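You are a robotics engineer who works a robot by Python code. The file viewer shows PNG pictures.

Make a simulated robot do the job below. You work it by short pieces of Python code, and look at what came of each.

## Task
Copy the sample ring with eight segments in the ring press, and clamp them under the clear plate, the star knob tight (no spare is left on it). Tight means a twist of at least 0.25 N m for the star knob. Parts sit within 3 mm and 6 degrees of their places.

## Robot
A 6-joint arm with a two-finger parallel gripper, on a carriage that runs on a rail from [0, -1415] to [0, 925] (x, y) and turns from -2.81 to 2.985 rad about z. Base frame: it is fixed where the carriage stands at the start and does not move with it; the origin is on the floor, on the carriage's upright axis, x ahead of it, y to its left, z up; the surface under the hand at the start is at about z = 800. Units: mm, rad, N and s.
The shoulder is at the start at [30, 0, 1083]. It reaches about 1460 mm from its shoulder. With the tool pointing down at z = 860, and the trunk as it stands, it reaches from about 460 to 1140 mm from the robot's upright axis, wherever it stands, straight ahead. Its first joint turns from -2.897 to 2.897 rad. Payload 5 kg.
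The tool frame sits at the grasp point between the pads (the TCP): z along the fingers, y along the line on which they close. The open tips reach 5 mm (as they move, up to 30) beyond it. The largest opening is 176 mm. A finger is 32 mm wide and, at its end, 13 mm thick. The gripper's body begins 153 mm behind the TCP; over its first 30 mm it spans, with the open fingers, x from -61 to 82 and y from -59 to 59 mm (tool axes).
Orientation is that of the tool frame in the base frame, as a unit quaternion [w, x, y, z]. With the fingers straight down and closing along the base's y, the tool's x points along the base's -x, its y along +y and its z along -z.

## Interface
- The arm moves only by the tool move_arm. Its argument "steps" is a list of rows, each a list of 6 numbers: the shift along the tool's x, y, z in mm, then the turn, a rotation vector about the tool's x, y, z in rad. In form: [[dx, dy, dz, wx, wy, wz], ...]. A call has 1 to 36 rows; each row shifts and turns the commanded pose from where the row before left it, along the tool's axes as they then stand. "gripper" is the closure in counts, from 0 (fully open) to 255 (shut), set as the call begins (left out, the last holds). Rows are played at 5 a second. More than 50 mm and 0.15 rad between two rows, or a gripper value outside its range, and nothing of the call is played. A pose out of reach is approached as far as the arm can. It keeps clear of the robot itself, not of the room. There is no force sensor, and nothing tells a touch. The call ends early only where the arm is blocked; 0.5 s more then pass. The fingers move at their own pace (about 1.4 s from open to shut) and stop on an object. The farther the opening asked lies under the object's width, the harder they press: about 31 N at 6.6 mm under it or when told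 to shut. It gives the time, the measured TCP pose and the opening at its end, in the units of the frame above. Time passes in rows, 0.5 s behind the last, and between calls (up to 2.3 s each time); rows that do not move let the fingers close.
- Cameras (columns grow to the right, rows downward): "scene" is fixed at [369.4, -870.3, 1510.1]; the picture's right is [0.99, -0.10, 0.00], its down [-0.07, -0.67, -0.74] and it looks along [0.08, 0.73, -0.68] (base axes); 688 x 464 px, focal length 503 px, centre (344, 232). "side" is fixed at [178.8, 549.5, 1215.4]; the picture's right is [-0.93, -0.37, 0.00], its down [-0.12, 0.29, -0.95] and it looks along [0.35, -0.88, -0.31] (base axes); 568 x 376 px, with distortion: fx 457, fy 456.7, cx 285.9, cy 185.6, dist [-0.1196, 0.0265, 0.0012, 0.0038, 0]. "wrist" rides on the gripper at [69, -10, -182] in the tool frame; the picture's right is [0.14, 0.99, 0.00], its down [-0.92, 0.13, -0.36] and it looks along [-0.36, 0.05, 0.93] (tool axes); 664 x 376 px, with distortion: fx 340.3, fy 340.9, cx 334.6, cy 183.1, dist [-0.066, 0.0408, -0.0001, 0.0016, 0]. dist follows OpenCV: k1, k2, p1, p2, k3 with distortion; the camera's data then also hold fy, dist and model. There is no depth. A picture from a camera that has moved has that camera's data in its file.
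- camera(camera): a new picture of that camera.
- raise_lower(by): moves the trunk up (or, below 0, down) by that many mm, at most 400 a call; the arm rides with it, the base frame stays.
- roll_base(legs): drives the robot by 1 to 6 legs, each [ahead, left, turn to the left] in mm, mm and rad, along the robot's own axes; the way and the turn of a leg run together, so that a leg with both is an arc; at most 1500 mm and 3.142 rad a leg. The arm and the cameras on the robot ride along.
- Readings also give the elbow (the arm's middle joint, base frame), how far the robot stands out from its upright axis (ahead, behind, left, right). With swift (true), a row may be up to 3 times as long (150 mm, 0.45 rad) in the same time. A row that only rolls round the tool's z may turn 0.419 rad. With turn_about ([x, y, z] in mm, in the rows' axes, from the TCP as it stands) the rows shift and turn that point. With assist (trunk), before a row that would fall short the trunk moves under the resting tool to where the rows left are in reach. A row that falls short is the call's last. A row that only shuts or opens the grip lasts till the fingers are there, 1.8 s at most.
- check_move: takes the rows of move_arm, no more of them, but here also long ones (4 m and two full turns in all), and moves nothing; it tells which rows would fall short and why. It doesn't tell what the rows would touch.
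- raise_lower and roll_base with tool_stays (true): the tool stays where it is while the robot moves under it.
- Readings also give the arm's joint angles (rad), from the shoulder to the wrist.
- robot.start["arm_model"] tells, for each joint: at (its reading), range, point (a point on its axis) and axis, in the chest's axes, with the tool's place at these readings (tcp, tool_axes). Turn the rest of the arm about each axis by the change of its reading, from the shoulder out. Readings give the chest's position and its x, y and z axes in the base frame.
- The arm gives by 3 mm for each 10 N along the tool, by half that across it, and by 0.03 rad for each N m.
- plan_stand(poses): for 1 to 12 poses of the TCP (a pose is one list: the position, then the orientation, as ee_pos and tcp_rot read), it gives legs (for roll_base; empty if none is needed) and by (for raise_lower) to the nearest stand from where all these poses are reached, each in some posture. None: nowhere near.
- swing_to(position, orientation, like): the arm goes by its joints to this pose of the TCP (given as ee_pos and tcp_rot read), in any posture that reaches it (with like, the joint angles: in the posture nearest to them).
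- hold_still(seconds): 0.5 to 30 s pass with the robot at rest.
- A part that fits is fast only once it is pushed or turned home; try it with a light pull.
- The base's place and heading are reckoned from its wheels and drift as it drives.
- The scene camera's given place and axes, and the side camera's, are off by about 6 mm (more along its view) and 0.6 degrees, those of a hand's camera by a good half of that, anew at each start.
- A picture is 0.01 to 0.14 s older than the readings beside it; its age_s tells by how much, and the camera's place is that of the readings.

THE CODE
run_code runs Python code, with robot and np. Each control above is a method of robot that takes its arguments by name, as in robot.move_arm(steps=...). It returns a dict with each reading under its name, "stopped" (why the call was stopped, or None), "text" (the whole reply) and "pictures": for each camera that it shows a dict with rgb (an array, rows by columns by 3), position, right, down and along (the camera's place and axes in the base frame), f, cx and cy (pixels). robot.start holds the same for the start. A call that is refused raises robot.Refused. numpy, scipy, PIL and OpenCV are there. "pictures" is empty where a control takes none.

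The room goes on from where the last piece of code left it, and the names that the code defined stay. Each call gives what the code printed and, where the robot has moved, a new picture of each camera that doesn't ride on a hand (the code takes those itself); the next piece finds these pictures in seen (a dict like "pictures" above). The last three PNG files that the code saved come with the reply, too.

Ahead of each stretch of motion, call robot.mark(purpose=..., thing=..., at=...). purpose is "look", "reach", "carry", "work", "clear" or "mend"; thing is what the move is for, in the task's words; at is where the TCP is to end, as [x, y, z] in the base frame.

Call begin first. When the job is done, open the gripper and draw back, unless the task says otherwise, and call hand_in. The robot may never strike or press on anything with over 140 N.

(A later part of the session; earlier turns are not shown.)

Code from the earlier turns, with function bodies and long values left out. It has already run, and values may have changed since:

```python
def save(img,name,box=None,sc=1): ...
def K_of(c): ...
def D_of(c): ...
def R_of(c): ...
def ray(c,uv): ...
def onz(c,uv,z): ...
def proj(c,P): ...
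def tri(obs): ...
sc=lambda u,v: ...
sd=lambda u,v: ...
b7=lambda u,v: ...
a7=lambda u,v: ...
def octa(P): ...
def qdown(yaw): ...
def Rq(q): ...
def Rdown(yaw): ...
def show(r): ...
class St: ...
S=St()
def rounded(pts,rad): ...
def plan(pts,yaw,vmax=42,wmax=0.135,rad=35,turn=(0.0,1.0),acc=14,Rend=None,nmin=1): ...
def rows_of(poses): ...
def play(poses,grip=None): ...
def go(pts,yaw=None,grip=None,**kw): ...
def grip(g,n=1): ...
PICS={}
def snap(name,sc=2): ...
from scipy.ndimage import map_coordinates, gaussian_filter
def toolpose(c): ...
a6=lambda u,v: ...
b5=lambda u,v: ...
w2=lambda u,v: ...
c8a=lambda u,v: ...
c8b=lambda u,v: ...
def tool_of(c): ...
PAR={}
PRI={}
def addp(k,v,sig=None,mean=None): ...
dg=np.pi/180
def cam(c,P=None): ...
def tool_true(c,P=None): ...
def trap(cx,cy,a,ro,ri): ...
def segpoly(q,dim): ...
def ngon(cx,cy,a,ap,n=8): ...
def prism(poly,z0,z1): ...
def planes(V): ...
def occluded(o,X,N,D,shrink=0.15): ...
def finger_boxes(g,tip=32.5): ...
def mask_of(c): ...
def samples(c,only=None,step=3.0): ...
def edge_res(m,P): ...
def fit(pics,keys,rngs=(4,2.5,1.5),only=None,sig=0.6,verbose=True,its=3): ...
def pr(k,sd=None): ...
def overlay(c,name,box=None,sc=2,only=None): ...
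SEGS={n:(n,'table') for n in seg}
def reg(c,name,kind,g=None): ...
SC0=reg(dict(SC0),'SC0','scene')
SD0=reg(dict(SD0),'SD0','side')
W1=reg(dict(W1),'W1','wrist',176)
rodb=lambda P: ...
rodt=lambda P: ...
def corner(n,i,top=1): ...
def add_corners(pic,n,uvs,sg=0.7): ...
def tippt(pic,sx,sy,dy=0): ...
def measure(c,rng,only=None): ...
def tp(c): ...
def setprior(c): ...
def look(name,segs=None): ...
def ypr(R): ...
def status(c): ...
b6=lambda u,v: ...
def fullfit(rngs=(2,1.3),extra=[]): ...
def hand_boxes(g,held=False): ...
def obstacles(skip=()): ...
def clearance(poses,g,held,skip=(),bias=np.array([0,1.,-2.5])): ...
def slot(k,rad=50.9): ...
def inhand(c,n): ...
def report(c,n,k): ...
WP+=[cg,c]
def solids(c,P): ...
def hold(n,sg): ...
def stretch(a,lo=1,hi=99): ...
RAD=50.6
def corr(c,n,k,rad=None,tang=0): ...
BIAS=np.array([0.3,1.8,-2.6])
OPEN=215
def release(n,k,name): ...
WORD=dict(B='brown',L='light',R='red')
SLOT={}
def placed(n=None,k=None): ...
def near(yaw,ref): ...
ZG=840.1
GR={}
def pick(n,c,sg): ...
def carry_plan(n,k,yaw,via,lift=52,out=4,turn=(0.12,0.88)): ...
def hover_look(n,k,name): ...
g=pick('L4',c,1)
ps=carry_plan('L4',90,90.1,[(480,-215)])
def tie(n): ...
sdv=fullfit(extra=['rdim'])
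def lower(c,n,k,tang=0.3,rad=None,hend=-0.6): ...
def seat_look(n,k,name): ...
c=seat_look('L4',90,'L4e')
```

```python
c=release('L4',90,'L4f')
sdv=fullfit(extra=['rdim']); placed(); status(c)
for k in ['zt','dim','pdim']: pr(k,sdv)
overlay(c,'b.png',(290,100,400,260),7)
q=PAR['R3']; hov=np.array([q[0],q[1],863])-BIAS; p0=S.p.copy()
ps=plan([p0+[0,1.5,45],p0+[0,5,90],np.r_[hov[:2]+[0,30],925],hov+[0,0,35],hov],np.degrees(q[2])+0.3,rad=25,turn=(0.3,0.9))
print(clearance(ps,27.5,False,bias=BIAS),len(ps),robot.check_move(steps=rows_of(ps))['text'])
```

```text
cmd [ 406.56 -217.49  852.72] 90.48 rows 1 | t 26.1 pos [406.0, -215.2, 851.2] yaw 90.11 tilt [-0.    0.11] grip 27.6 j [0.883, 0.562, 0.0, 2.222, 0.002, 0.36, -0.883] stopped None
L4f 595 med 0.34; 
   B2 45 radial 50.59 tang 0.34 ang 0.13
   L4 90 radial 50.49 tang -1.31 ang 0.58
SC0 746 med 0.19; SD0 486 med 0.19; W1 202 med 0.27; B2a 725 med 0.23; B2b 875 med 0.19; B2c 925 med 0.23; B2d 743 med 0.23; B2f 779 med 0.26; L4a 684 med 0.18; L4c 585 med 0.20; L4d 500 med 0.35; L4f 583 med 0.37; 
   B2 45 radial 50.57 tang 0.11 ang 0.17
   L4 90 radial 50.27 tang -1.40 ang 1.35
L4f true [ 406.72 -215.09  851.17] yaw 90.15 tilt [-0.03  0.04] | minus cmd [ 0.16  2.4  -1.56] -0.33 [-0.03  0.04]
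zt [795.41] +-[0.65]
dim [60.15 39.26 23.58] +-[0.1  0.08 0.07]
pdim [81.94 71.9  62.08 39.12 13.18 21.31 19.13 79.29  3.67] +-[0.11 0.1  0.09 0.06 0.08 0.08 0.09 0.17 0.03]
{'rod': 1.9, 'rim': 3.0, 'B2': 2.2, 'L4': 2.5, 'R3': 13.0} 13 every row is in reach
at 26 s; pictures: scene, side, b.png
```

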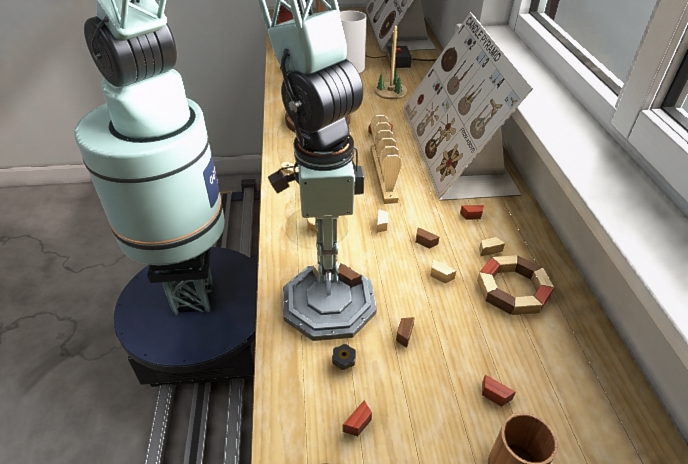

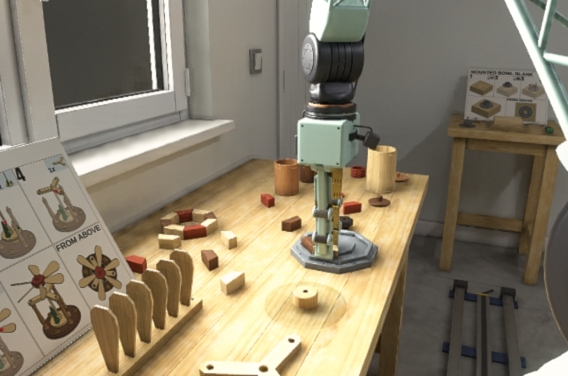

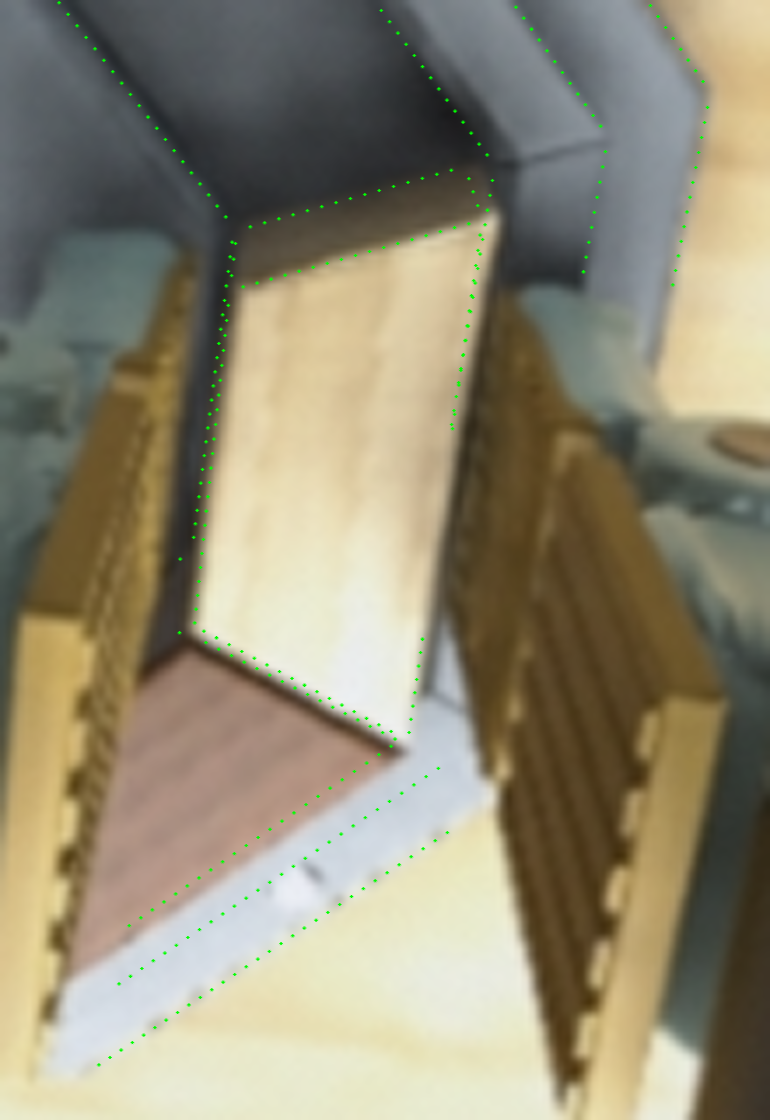

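```python
addp('floor',[14.],1.0)
_solids2=solids
def solids(c,P):
    o=_solids2(c,P); d=P['dim']; z=P['zt'][0]+P['floor'][0]
    for n,(key,wh) in c['segs'].items():
        if wh=='press': o[n]=(prism(segpoly(P[key],d),z,z+d[2]),'all')
    return o
EP=[0]
def rekey(names=None):
    EP[0]+=1
    for n in names or SLOT:
        old=SEGS[n][0]; k='p_%s_%d'%(n,EP[0]); addp(k,PAR[old].copy(),[1.,1.,1*dg]); SEGS[n]=(k,'press')
def placed(n=None,k=None):
    if n: SLOT[n]=k
    q=PAR['press']
    for n,k in SLOT.items():
        v=PAR[SEGS[n][0]]; a=q[2]+np.radians(k); d=v[:2]-q[:2]
        print('  ',n,k,'radial %.2f tang %.2f ang %.2f'%(d@[np.cos(a),np.sin(a)],d@[-np.sin(a),np.cos(a)],(np.degrees(v[2]-a)+180)%360-180))
rekey(['B2']); PAR[SEGS['B2'][0]][:2]+=[1.5,-0.7]; PAR['p_L4']=slot(90,51)+[1,0,0]
PICS['L4f']['segs']=dict(SEGS)
q=PAR['R3']
robot.mark(purpose='reach',thing='red segment',at=[float(q[0]),float(q[1]),840])
r=play(ps)
c=look('R3a'); fit([c],['e_R3a'],rngs=(4,2.5)); WP.append(c)
sdv=fullfit(extra=['rdim','floor'])
for k in ['he','zt','dim','press','pdim','floor','R3']: pr(k,sdv)
status(c); placed()
overlay(c,'a.png'); overlay(PICS['L4f'],'b.png',(290,100,400,260),7);
```

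```text
cmd [ 431.87 -502.81  865.6 ] 134.15 rows 13 | t 29.2 pos [431.8, -501.9, 864.5] yaw 134.05 tilt [-0.3   0.13] grip 27.6 j [1.077, 0.787, 0.0, 1.606, -0.003, 0.754, -1.84] stopped None
R3a 245 med 0.30; 
SC0 745 med 0.19; SD0 488 med 0.18; W1 202 med 0.28; B2a 726 med 0.24; B2b 876 med 0.19; B2c 919 med 0.22; B2d 746 med 0.23; B2f 783 med 0.25; L4a 689 med 0.18; L4c 589 med 0.21; L4d 500 med 0.35; L4f 590 med 0.30; R3a 232 med 0.24; 
he [-2.75 -1.9  -0.1  -0.27  0.14  0.02] +-[0.26 0.2  0.62 0.04 0.04 0.07]
zt [795.78] +-[0.62]
dim [60.23 39.29 23.38] +-[0.09 0.08 0.07]
press [ 405.71 -265.24    0.13] +-[0.26 0.23 0.07]
pdim [81.86 71.81 62.07 39.05 13.05 21.25 19.11 79.23  3.66] +-[0.1  0.09 0.08 0.05 0.08 0.07 0.09 0.16 0.03]
floor [14.23] +-[0.15]
R3 [ 432.01 -500.49  134.07] +-[0.38 0.37 0.28]
R3a true [ 431.91 -502.01  863.15] yaw 134.01 tilt [-0.33  0.05] | minus cmd [ 0.04  0.8  -2.45] -0.15 [-0.33  0.05]
   B2 45 radial 51.66 tang -0.04 ang -0.04
   L4 90 radial 50.42 tang -1.05 ang 0.39
at 29 s; pictures: scene, side, a.png, b.png
```

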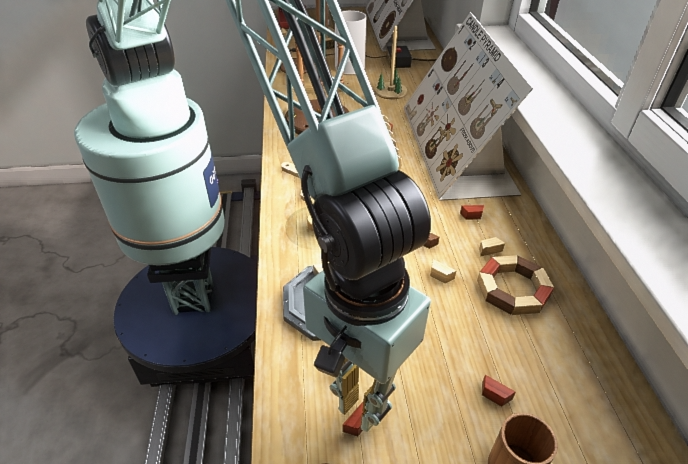

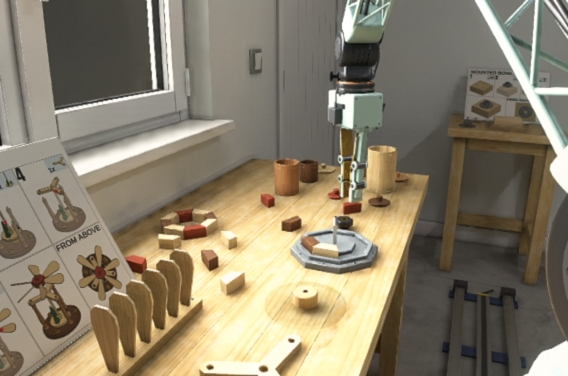

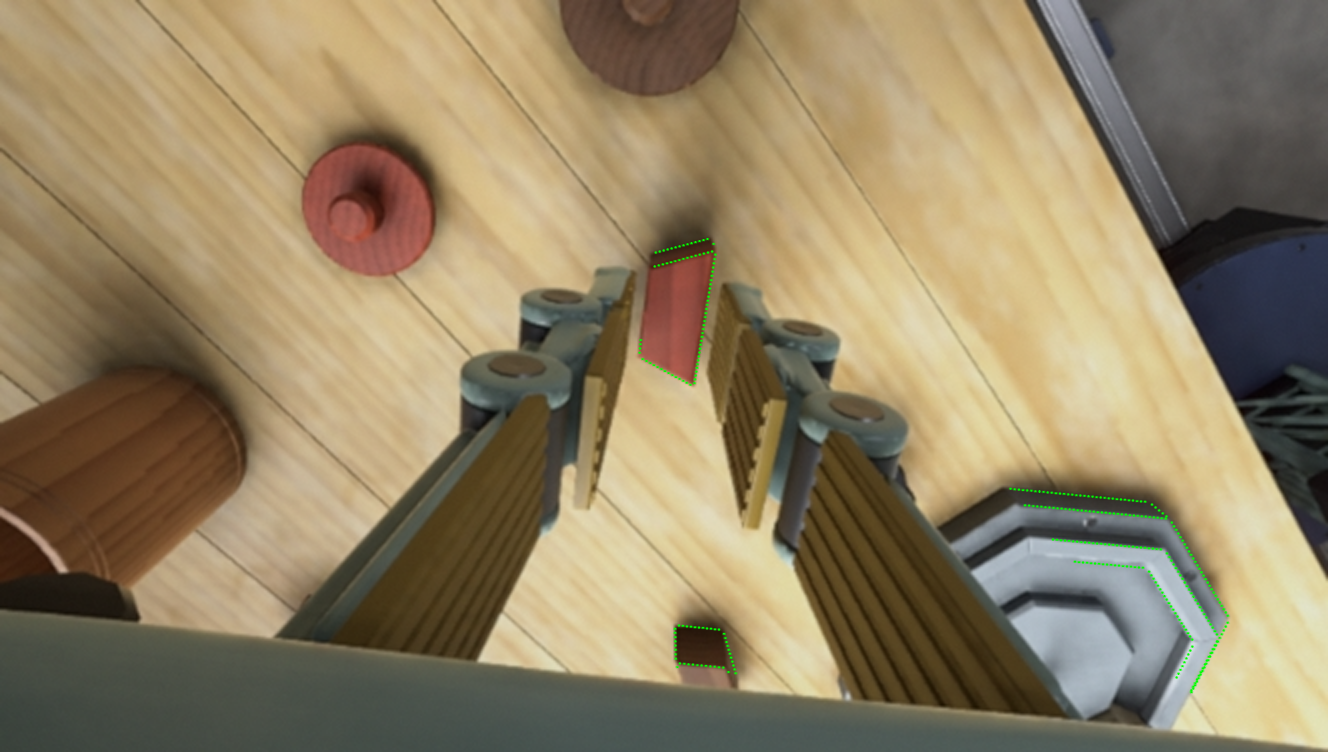

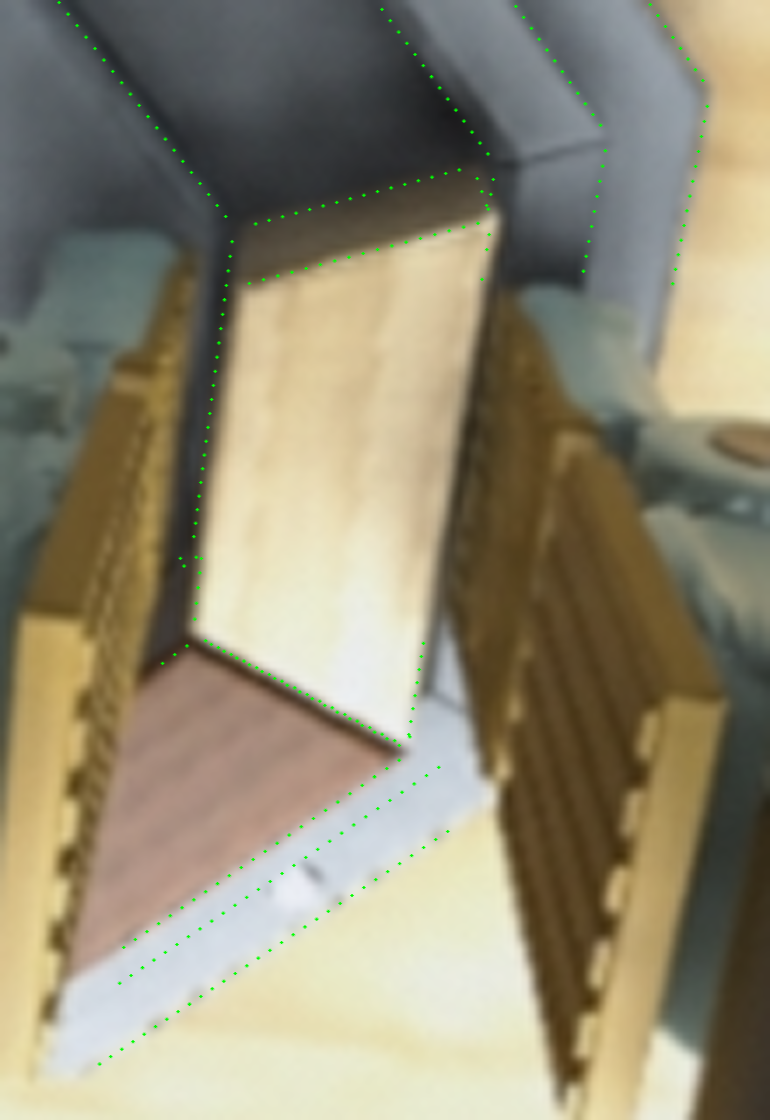

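```python
def _measure(c,rng,only=None):
    sm=samples(c,only)
    if not sm: return None
    k=cam(c); so=solids(c,PAR)
    A=np.array([so[n][0][i] for n,i,j,t in sm]);B=np.array([so[n][0][j] for n,i,j,t in sm]);t=np.array([x[3] for x in sm])[:,None]
    U=proj(k,A*(1-t)+B*t); Tn=proj(k,A*(1-t-.01)+B*(t+.01))-U; Tn/=np.linalg.norm(Tn,axis=1)[:,None]; Nn=np.c_[-Tn[:,1],Tn[:,0]]
    # mitre joints: the top is brighter than the gap beside it
    pol=np.zeros(len(sm)); inp=[n for n,(key,wh) in c['segs'].items() if wh=='press']
    for a,(n,i,j,_) in enumerate(sm):
        if n in inp and (i,j) in((5,6),(7,4)):
            mid=(so[n][0][i]+so[n][0][j])/2
            if any(np.linalg.norm((so[m][0][7]+so[m][0][4] if i==5 else so[m][0][5]+so[m][0][6])/2-mid)<5 for m in c['segs'] if m!=n):
                pol[a]=np.sign((proj(k,so[n][0][4:].mean(0))-U[a])@Nn[a])
    if 'lin' not in c: c['lin']=[gaussian_filter(c['rgb'][...,i].astype(float),0.5) for i in range(3)]
    ss=np.arange(-rng-1,rng+1.01,0.25); G=U[:,None,None,:]+ss[None,:,None,None]*Nn[:,None,None,:]+np.array([-1,0,1.])[None,None,:,None]*Tn[:,None,None,:]
    I=np.stack([map_coordinates(ch,[G[...,1],G[...,0]],order=3,mode='nearest').mean(2) for ch in c['lin']],-1)
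    dI=I[:,4:]-I[:,:-4]; g=np.linalg.norm(dI,axis=2); s2=ss[2:-2]
    g=np.where(pol[:,None]!=0,np.maximum(0,dI.sum(2)/1.73*pol[:,None]),g)
    pk=np.zeros_like(g,bool); pk[:,1:-1]=(g[:,1:-1]>=g[:,:-2])&(g[:,1:-1]>g[:,2:])
    scv=np.where(pk,g*np.exp(-(s2/rng)**2*1.0),0); b=np.clip(scv.argmax(1),1,len(s2)-2); ii=np.arange(len(b))
    den=g[ii,b-1]-2*g[ii,b]+g[ii,b+1]; off=s2[b]+0.25*np.where(den<0,0.5*(g[ii,b-1]-g[ii,b+1])/np.minimum(den,-1e-9),0)
    ok=(scv.max(1)>0)&(g[ii,b]>7); wt=np.clip(g[ii,b]/25,0.3,1)
    names=list(so); st=np.cumsum([0]+[len(so[n][0]) for n in names]); base=dict(zip(names,st))
    return dict(c=c,I=np.array([base[n]+i for n,i,j,_ in sm])[ok],J=np.array([base[n]+j for n,i,j,_ in sm])[ok],t=t[ok],M=(U+off[:,None]*Nn)[ok],N=Nn[ok],w=wt[ok],nm=np.array([x[0] for x in sm])[ok])
def report(c,n,k):
    b,Q=inhand(c,n); q=PAR['press']; a=q[2]+np.radians(k); u=np.array([np.cos(a),np.sin(a)]); t=np.array([-u[1],u[0]]); d=b[:2]-q[:2]
    print(n,'radial %.2f tang %.2f ang %.2f above floor %.2f'%(d@u,d@t,(np.degrees(np.arctan2(Q[1,0],Q[0,0])-a)+180)%360-180,b[2]-PAR['zt'][0]-PAR['floor'][0]),'lean r,t',np.degrees([Q[:2,2]@u,Q[:2,2]@t]))
def refit(c,n=None):
    cur=[SEGS[m][0] for m in SLOT]
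    pics=[x for x in WP if x is c or (n and x is GR[n]) or any(k in cur for k,_ in x['segs'].values())]
    if not any(x is c for x in pics): pics.append(c)
    fit(pics,['e_'+x['name'] for x in pics]+cur+(['h_'+n] if n else []),rngs=(2.5,1.6,1.2))
def hover_look(n,k,name):
    c=look(name); c['flip']=S.flip; WP.append(c); tie(n)
    fit([c],['e_'+name],rngs=(3,2),verbose=False); refit(c,n)
    status(c); pr('h_'+n); report(c,n,k); placed(); overlay(c,'a.png',(130,20,450,300),4); return c
g=pick('R3',c,1)
ps=carry_plan('R3',135,135.5,[(345,-270)])
cl=clearance(ps,21.5,True,skip=['R3'],bias=BIAS)
assert cl.get('rod',99)>7 and min(cl.values())>3.5
robot.mark(purpose='carry',thing='red segment',at=[*map(float,slot(135)[:2]),854])
r=play(ps)
c=hover_look('R3',135,'R3d')
```

```text
pick corr [  0.1    1.52 -23.05] 0.07
cmd [ 431.97 -501.29  842.55] 134.22 rows 3 | t 30.2 pos [430.6, -499.9, 841.3] yaw 133.94 tilt [-0.26  0.02] grip 27.6 j [1.077, 0.806, 0.0, 1.621, -0.005, 0.716, -1.836] stopped None
cmd [ 431.97 -501.29  842.55] 134.22 rows 1 | t 30.7 pos [430.5, -499.9, 841.3] yaw 133.94 tilt [-0.26  0.02] grip 21.8 j [1.077, 0.806, 0.0, 1.623, -0.005, 0.716, -1.836] stopped None
R3c 216 med 0.25; 
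R3c true [ 430.68 -499.44  839.92] yaw 133.91 tilt [-0.22  0.01] | minus cmd [-1.3   1.84 -2.62] -0.30 [-0.22  0.01]
h_R3 [-0.51  0.1  21.03  0.05  0.07 -0.23] 
{'rod': 12.3, 'L4': 5.9} 11 every row is in reach
cmd [ 366.71 -228.52  883.8 ] 135.50 rows 11 | t 33.4 pos [364.1, -228.4, 883.5] yaw 135.54 tilt [-0.13  0.32] grip 21.8 j [0.953, 0.501, 0.0, 2.238, 0.007, 0.408, -1.747] stopped None
L4f 584 med 0.30; R3a 229 med 0.24; R3c 213 med 0.24; R3d 566 med 0.32; 
R3d true [ 365.6  -228.26  883.37] yaw 135.39 tilt [-0.17  0.48] | minus cmd [-1.12  0.26 -0.43] -0.11 [-0.17  0.48]
h_R3 [-0.46  0.12 20.81  0.07  0.14 -0.21] 
R3 radial 54.96 tang 1.51 ang 0.48 above floor 29.18 lean r,t [-0.38  0.09]
   B2 45 radial 51.66 tang -1.74 ang -0.21
   L4 90 radial 50.50 tang -1.00 ang 0.16
at 33 s; pictures: scene, side, a.png
```

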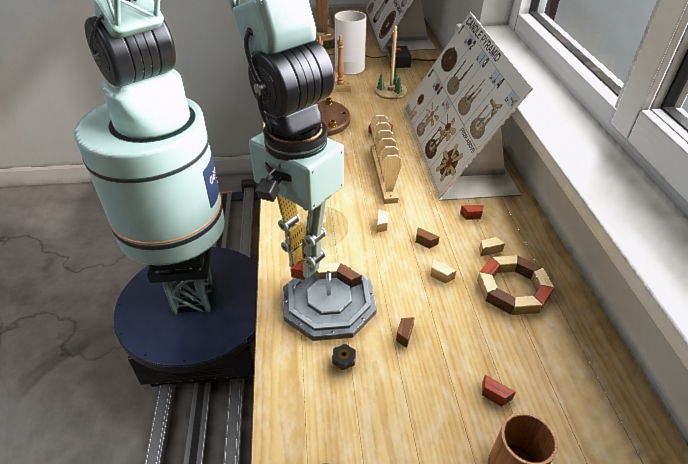

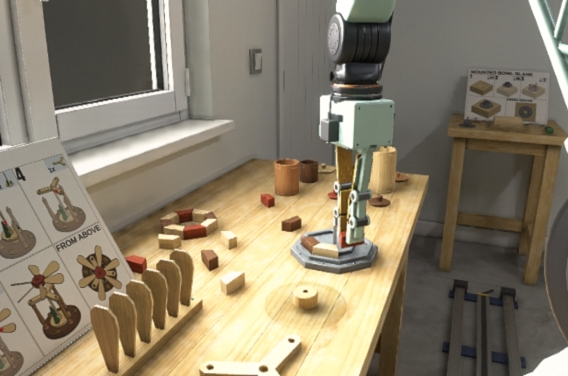

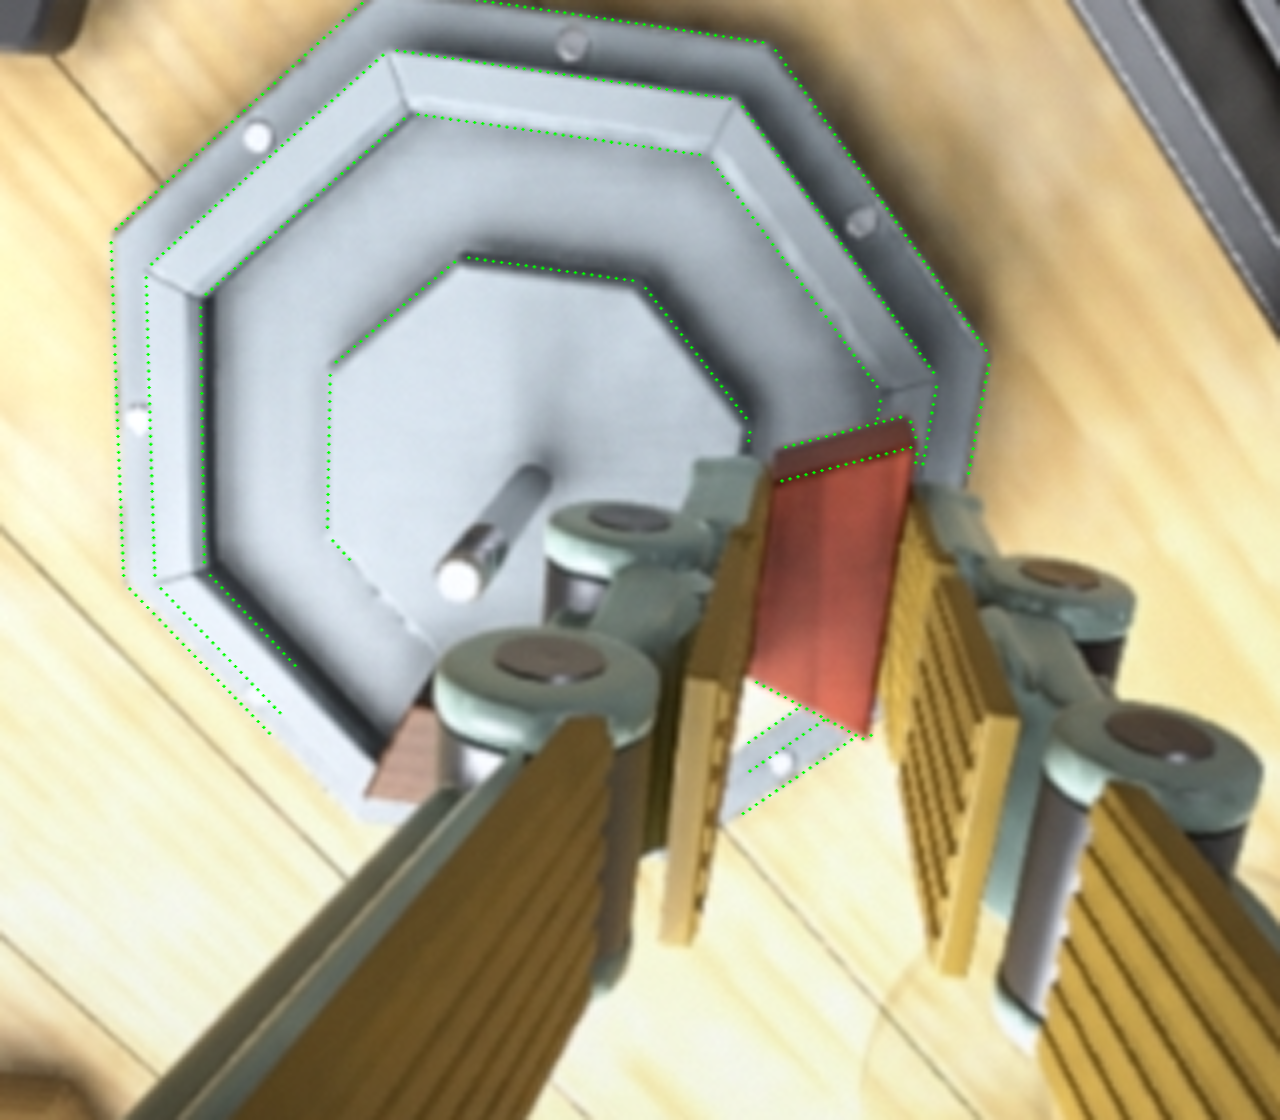

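```python
RAD=50.9
def height(c,n): return inhand(c,n)[0][2]-PAR['zt'][0]-PAR['floor'][0]
def lower_to(c,n,k,steps,tang,vmax=7):
    h=height(c,n); p0=S.p.copy(); pts=[]
    for dr,hh in steps:
        d,da=corr(c,n,k,RAD+dr,tang); pts.append(p0+[*d,(hh if hh is not None else h-4)-h])
    return go(pts,np.degrees(S.yaw)+da,vmax=vmax,rad=1.5,turn=(0,.4))
def seat(c,n,k,tang):
    lower_to(c,n,k,[(3.5,None),(2.0,12)],tang)
    c=seat_look(n,k,n+'e')
    b,Q=inhand(c,n); d,da=corr(c,n,k,RAD+2,tang)
    if np.linalg.norm(d)>2.2 or abs(height(c,n)-12)>2.5: print('CHECK'); return c
    lower_to(c,n,k,[(0.2,8.5),(0,-0.3)],tang,vmax=5)
    return seat_look(n,k,n+'f')
c=seat(c,'R3',135,-0.5)
```

```text
cmd [ 369.59 -228.55  866.62] 135.02 rows 4 | t 34.6 pos [369.1, -225.8, 866.6] yaw 134.82 tilt [-0.04  0.11] grip 21.8 j [0.948, 0.529, 0.0, 2.244, 0.007, 0.374, -1.733] stopped None
R3e 614 med 0.32; 
R3e true [ 369.05 -226.92  865.52] yaw 134.86 tilt [-0.14  0.28] | minus cmd [-0.54  1.63 -1.11] -0.16 [-0.14  0.28]
R3 radial 53.33 tang -1.78 ang -0.06 above floor 11.32 lean r,t [-0.22 -0.03]
cmd [ 370.41 -231.17  855.01] 135.08 rows 3 | t 35.6 pos [371.7, -228.4, 854.5] yaw 134.92 tilt [-0.03  0.36] grip 21.8 j [0.948, 0.55, 0.0, 2.241, 0.005, 0.36, -1.733] stopped None
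R3f 642 med 0.34; 
R3f true [ 370.39 -229.46  854.51] yaw 134.87 tilt [-0.19  0.46] | minus cmd [-0.02  1.71 -0.5 ] -0.21 [-0.19  0.46]
R3 radial 50.71 tang -1.00 ang -0.05 above floor 0.31 lean r,t [-0.38  0.06]
at 36 s; pictures: scene, side, a.png
```

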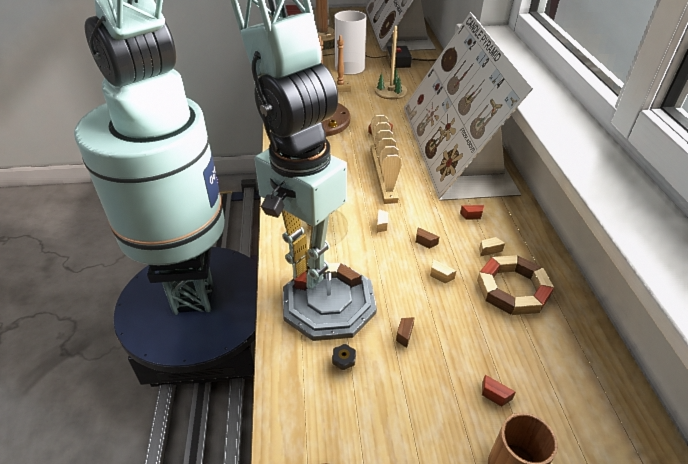

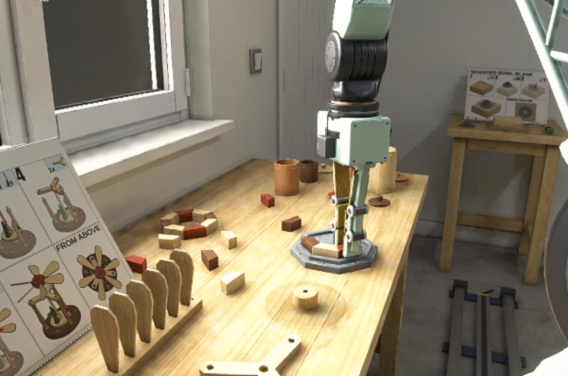

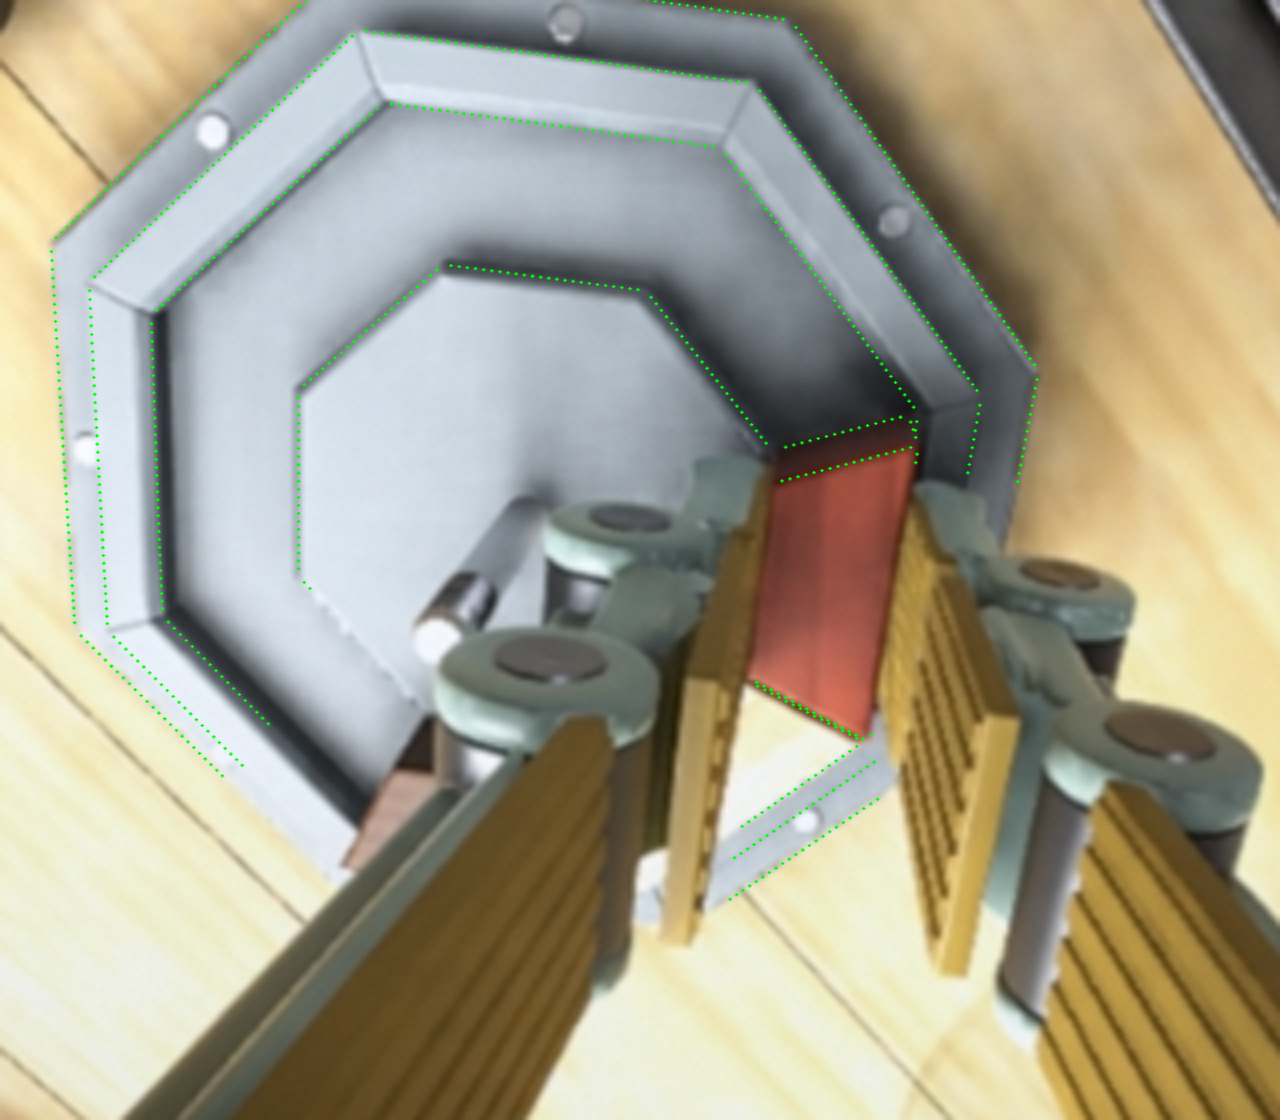

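```python
def release(n,k,name):
    robot.mark(purpose='clear',thing=WORD[n[0]]+' segment',at=list(map(float,S.p+BIAS+[0,0,30])))
    b,Q=inhand(c,n); grip(OPEN)
    rekey([m for m,kk in SLOT.items() if (kk-k)%360 in(45,315)] or None)
    addp('p_'+n,[b[0],b[1],near(np.degrees(np.arctan2(Q[1,0],Q[0,0])),k)*dg],[1,1,1*dg]); SEGS[n]=('p_'+n,'press'); SLOT[n]=k
    x=look(name); fit([x],['e_'+name],rngs=(2.5,1.5),verbose=False); WP.append(x); refit(x); placed(); overlay(x,'b.png',(290,100,400,260),7); return x
_obst=obstacles
RK0=onz(cam(SC0),sc(500,70),808); RK1=onz(cam(SC0),sc(552,68),808); BL,e_=tri([(cam(SD0),sd(315,440)),(cam(W1),w2(538,128))]); print(RK0,RK1,BL,e_)
def obstacles(skip=()):
    O=_obst(skip); O['rack']=np.r_[np.linspace(RK0,RK1,8),np.array([[BL[0]+dx,BL[1]-4,z] for dx in np.linspace(-24,24,7) for z in np.linspace(810,BL[2]+3,10)])]
    return O
def reach_plan(n,k,yaw,via=(),lift=48,turn=(0.2,0.9)):
    q=PAR[n]; hov=np.array([q[0],q[1],863])-BIAS; p0=S.p.copy(); a=np.radians(k); u=np.array([np.cos(a),np.sin(a),0])
    ps=plan([p0+u*1.5+[0,0,lift]]+[np.array(v,float) for v in via]+[hov+[0,0,35],hov],yaw,rad=25,turn=turn)
    print(clearance(ps,27.5,False,bias=BIAS),len(ps),robot.check_move(steps=rows_of(ps))['text']); return ps
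def reach(n,ps):
    q=PAR[n]; robot.mark(purpose='reach',thing=WORD[n[0]]+' segment',at=[float(q[0]),float(q[1]),840])
    play(ps); x=look(n+'a'); fit([x],['e_'+x['name']],rngs=(4,2.5),verbose=False); WP.append(x)
    pics=[y for y in [SC0,SD0]+WP if y['segs'].get(n,(0,0))[1]=='table']
    fit(pics,[n,'e_'+x['name']],rngs=(2,1.3),verbose=False); refit(x); status(x); pr(n); placed(); overlay(x,'a.png'); return x
c=release('R3',135,'R3g')
ps=reach_plan('L1',135,np.degrees(PAR['L1'][2])+0.2,via=[(390,-180,905)])
```

```text
[551.77  11.95 808.  ] [580.92  11.04 808.  ] [565.81  31.96 908.43] [array([-0.2,  0. ]), array([-0.2, -0.3])]
cmd [ 370.41 -231.17  855.01] 135.08 rows 1 | t 36.3 pos [371.8, -228.5, 854.6] yaw 134.92 tilt [-0.21 -0.09] grip 27.7 j [0.944, 0.548, 0.0, 2.244, -0.012, 0.351, -1.712] stopped None
L4f 583 med 0.30; R3a 229 med 0.24; R3c 213 med 0.24; R3d 565 med 0.32; R3g 667 med 0.32; 
   B2 45 radial 51.67 tang -1.74 ang -0.21
   L4 90 radial 50.52 tang -1.81 ang -0.28
   R3 135 radial 50.27 tang -1.32 ang 0.90
{'rod': 2.3, 'rim': 5.0, 'L1': 12.6, 'L4': 2.5, 'R3': 2.9} 10 every row is in reach
at 36 s; pictures: scene, side, b.png
```

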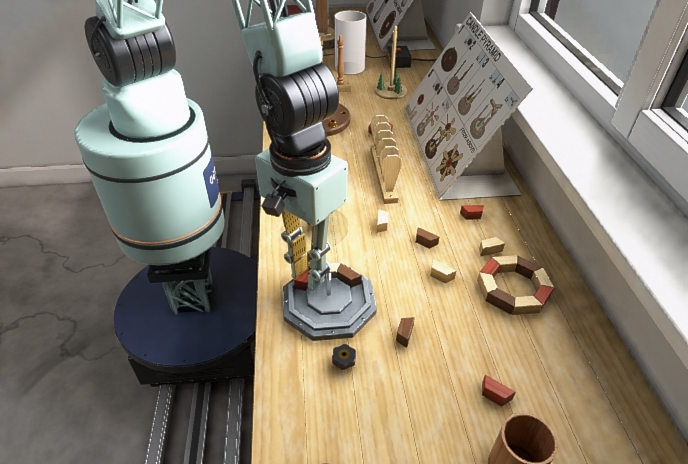

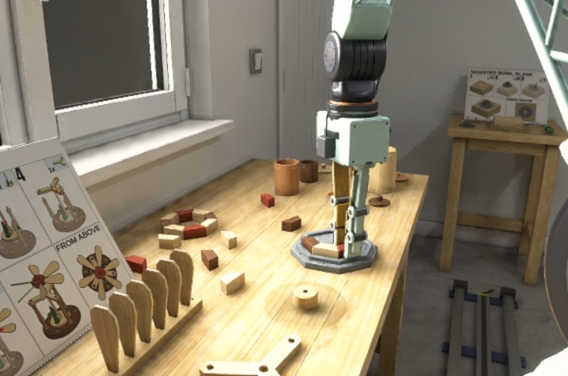

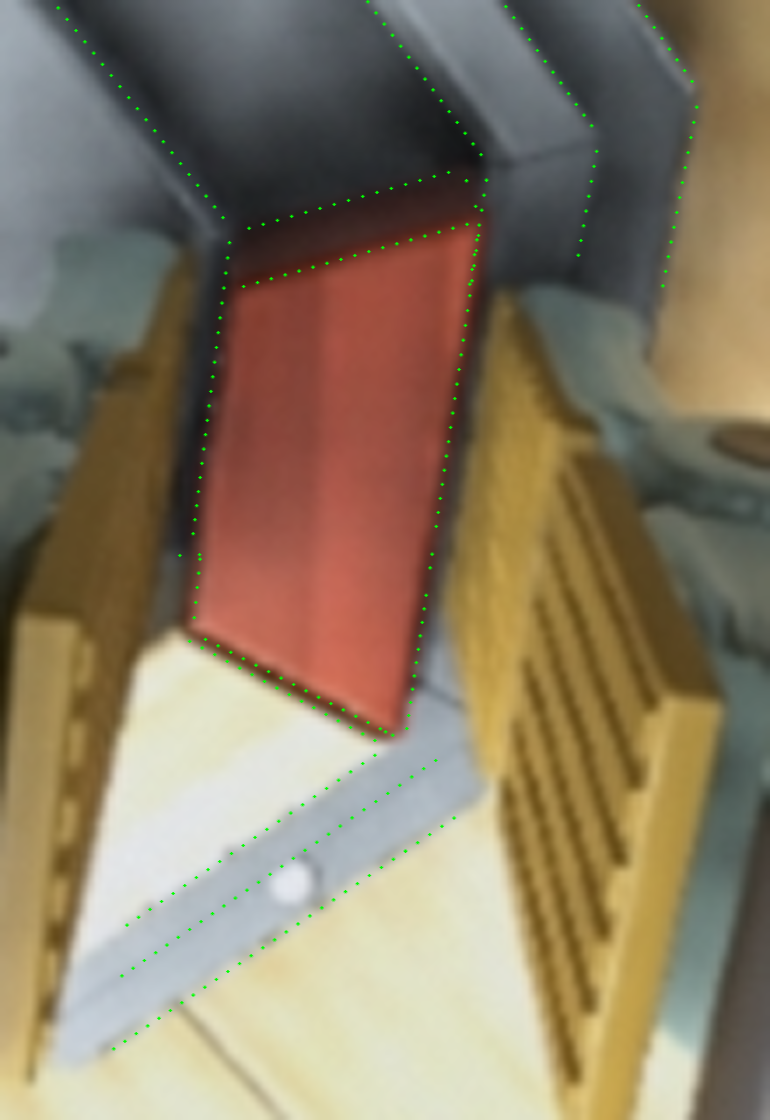

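```python
c=reach('L1',ps)
```

```text
cmd [533.85 -68.02 865.6 ] 169.72 rows 10 | t 38.7 pos [534.7, -64.5, 863.9] yaw 169.45 tilt [-0.22  0.26] grip 27.7 j [0.546, 0.541, 0.0, 2.217, 0.003, 0.389, -1.932] stopped None
L4f 583 med 0.30; R3a 229 med 0.24; R3c 213 med 0.24; R3d 565 med 0.32; R3g 674 med 0.32; L1a 281 med 0.25; 
L1a true [534.52 -64.63 864.48] yaw 169.39 tilt [-0.14  0.37] | minus cmd [ 0.67  3.39 -1.12] -0.33 [-0.14  0.37]
L1 [534.12 -66.25 169.39] 
   B2 45 radial 51.67 tang -1.74 ang -0.21
   L4 90 radial 50.51 tang -1.81 ang -0.28
   R3 135 radial 50.17 tang -1.33 ang 0.73
at 39 s; pictures: scene, side, a.png
```

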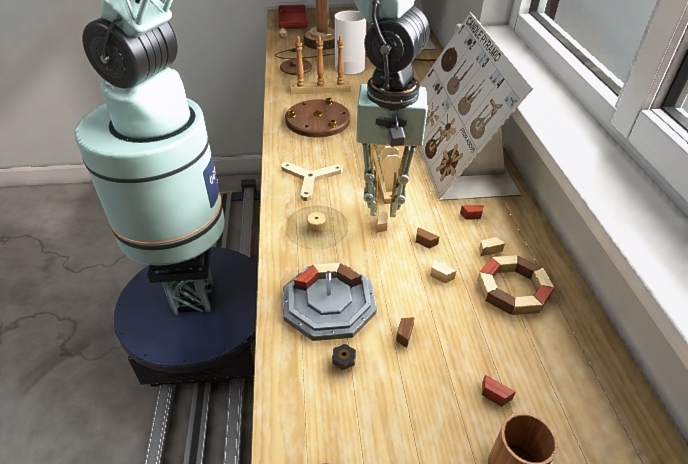

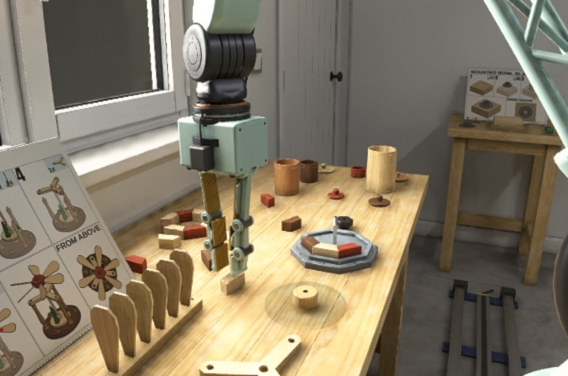

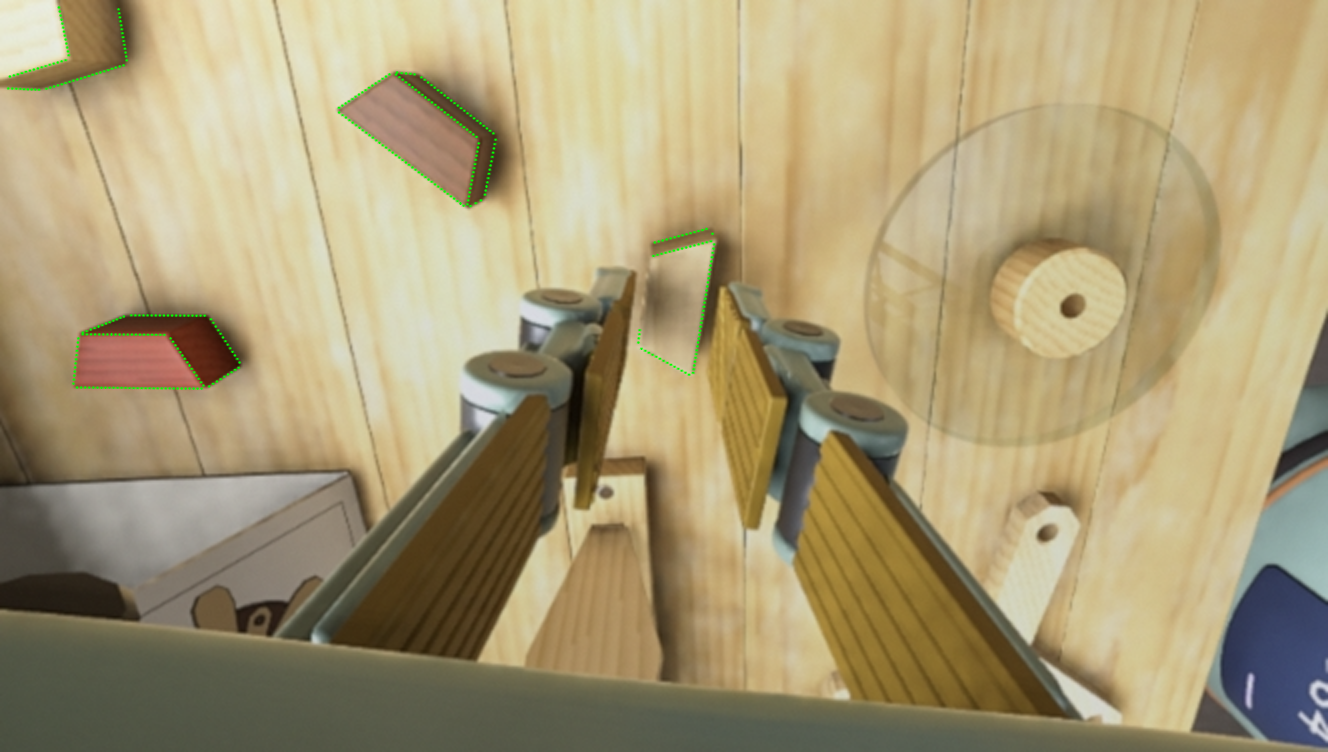

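```python
def carry(n,k,ps):
    cl=clearance(ps,21.5,True,skip=[n],bias=BIAS)
    assert cl.get('rod',99)>7 and min(cl.values())>3.5, cl
    robot.mark(purpose='carry',thing=WORD[n[0]]+' segment',at=[*map(float,slot(k)[:2]),854])
    play(ps); return hover_look(n,k,n+'d')
g=pick('L1',c,1)
assert 20<S.r['grip_width']<23
BIAS=np.array([0.,1.8,-1.5])
ps=carry_plan('L1',180,180.4,[(350,-205)])
c=carry('L1',180,ps)
```

```text
pick corr [ -0.4   -1.62 -24.38] -0.00
cmd [533.45 -69.64 841.22] 169.72 rows 3 | t 39.7 pos [532.7, -67.6, 840.5] yaw 169.29 tilt [0.1  0.23] grip 27.7 j [0.555, 0.579, 0.0, 2.224, 0.016, 0.34, -1.95] stopped None
cmd [533.45 -69.64 841.22] 169.72 rows 1 | t 40.2 pos [534.2, -67.5, 840.5] yaw 169.29 tilt [0.1  0.23] grip 21.5 j [0.555, 0.579, 0.0, 2.225, 0.016, 0.339, -1.951] stopped None
L1c 258 med 0.25; 
L1c true [533.73 -68.38 839.64] yaw 169.33 tilt [0.17 0.38] | minus cmd [ 0.27  1.26 -1.58] -0.39 [0.17 0.38]
h_L1 [-2.06 -0.13 21.22  0.02  0.06  0.18] 
{'rod': 12.7, 'R3': 5.9} 11 every row is in reach
cmd [ 350.81 -267.16  882.7 ] 180.40 rows 11 | t 42.9 pos [350.1, -264.9, 882.1] yaw -179.68 tilt [0.08 0.24] grip 21.5 j [1.011, 0.522, 0.0, 2.192, 0.002, 0.431, -2.585] stopped None
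L4f 585 med 0.33; R3a 229 med 0.24; R3c 213 med 0.24; R3d 565 med 0.32; R3g 672 med 0.32; L1a 281 med 0.25; L1c 261 med 0.26; L1d 605 med 0.29; 
L1d true [ 349.86 -265.48  881.37] yaw -179.63 tilt [-0.06  0.27] | minus cmd [-0.95  1.68 -1.33] -0.03 [-0.06  0.27]
h_L1 [-2.03 -0.39 20.45  0.04  0.01  0.19] 
L1 radial 55.50 tang -2.12 ang 0.06 above floor 27.54 lean r,t [-0.03  0.25]
   B2 45 radial 51.60 tang -1.01 ang -0.36
   L4 90 radial 50.52 tang -1.81 ang -0.28
   R3 135 radial 50.22 tang -1.30 ang 0.72
at 43 s; pictures: scene, side, a.png
```

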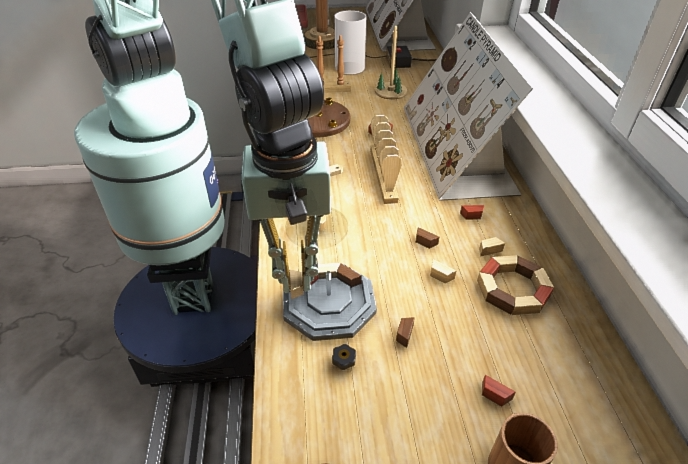

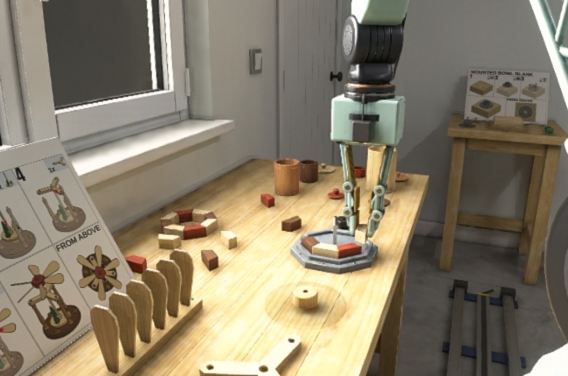

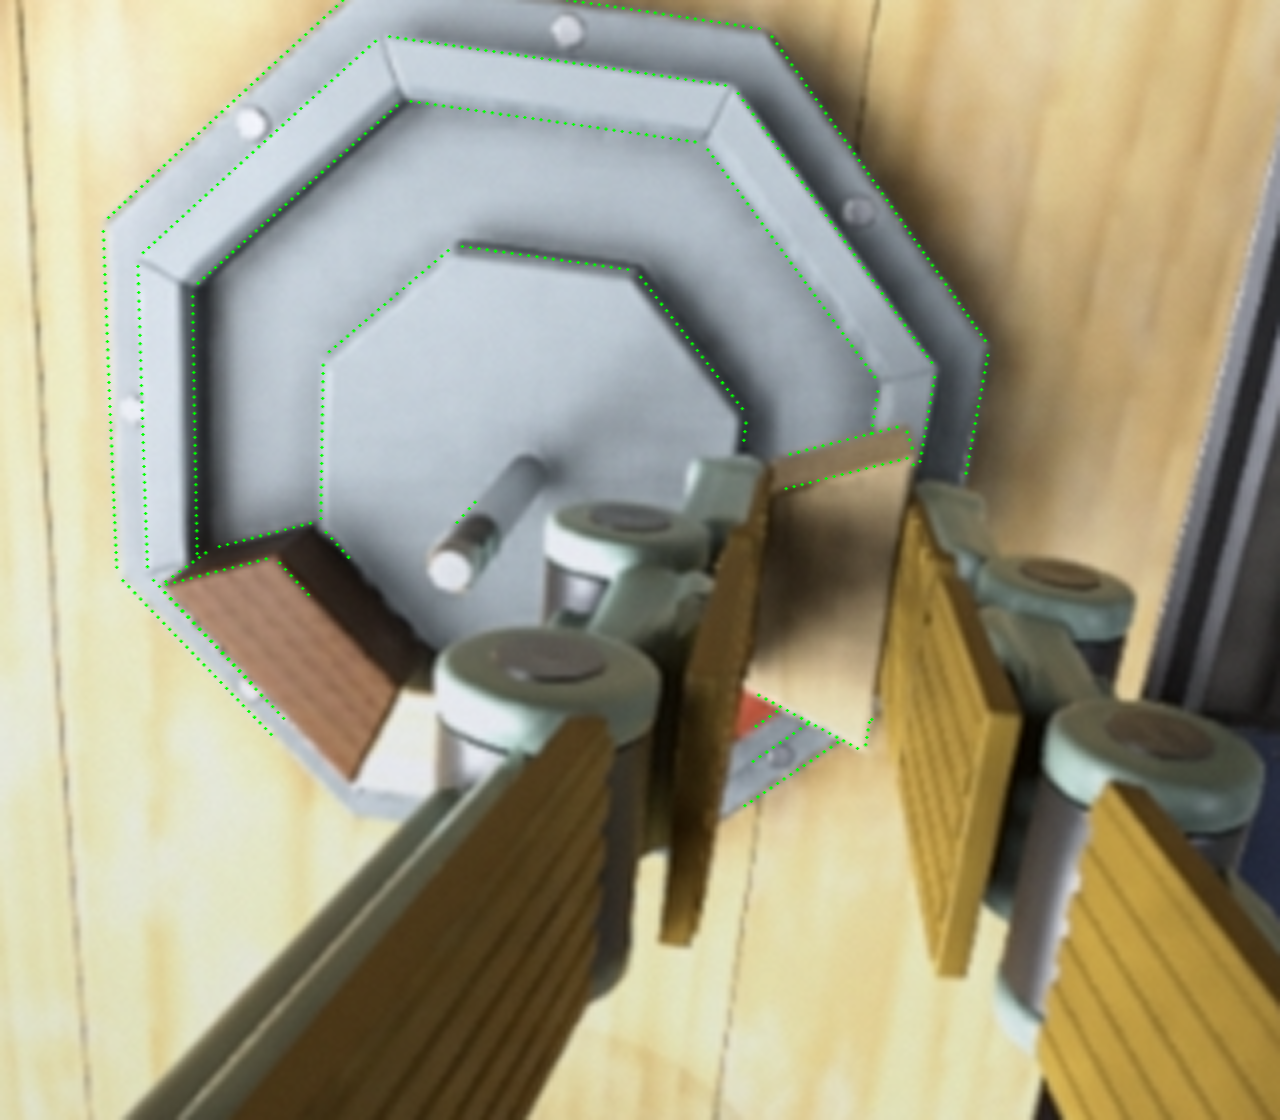

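```python
c=seat(c,'L1',180,-0.1)
```

```text
cmd [ 353.41 -269.18  867.16] 180.34 rows 3 | t 43.9 pos [353.7, -265.9, 865.8] yaw -179.68 tilt [-0.    0.16] grip 21.5 j [1.007, 0.546, 0.0, 2.192, 0.003, 0.405, -2.583] stopped None
L1e 595 med 0.33; 
L1e true [ 353.39 -266.87  865.92] yaw -179.70 tilt [-0.05  0.26] | minus cmd [-0.02  2.31 -1.24] -0.05 [-0.05  0.26]
L1 radial 51.96 tang -0.71 ang -0.02 above floor 12.09 lean r,t [-0.01  0.24]
cmd [ 354.47 -269.79  854.77] 180.36 rows 3 | t 44.8 pos [353.9, -266.9, 852.6] yaw -179.68 tilt [-0.08  0.24] grip 21.5 j [1.005, 0.567, 0.0, 2.194, 0.005, 0.386, -2.583] stopped None
L1f 599 med 0.33; 
L1f true [ 354.41 -267.77  853.21] yaw -179.73 tilt [-0.01  0.36] | minus cmd [-0.06  2.02 -1.56] -0.09 [-0.01  0.36]
L1 radial 50.91 tang 0.11 ang -0.05 above floor -0.62 lean r,t [0.02 0.35]
at 45 s; pictures: scene, side, a.png
```

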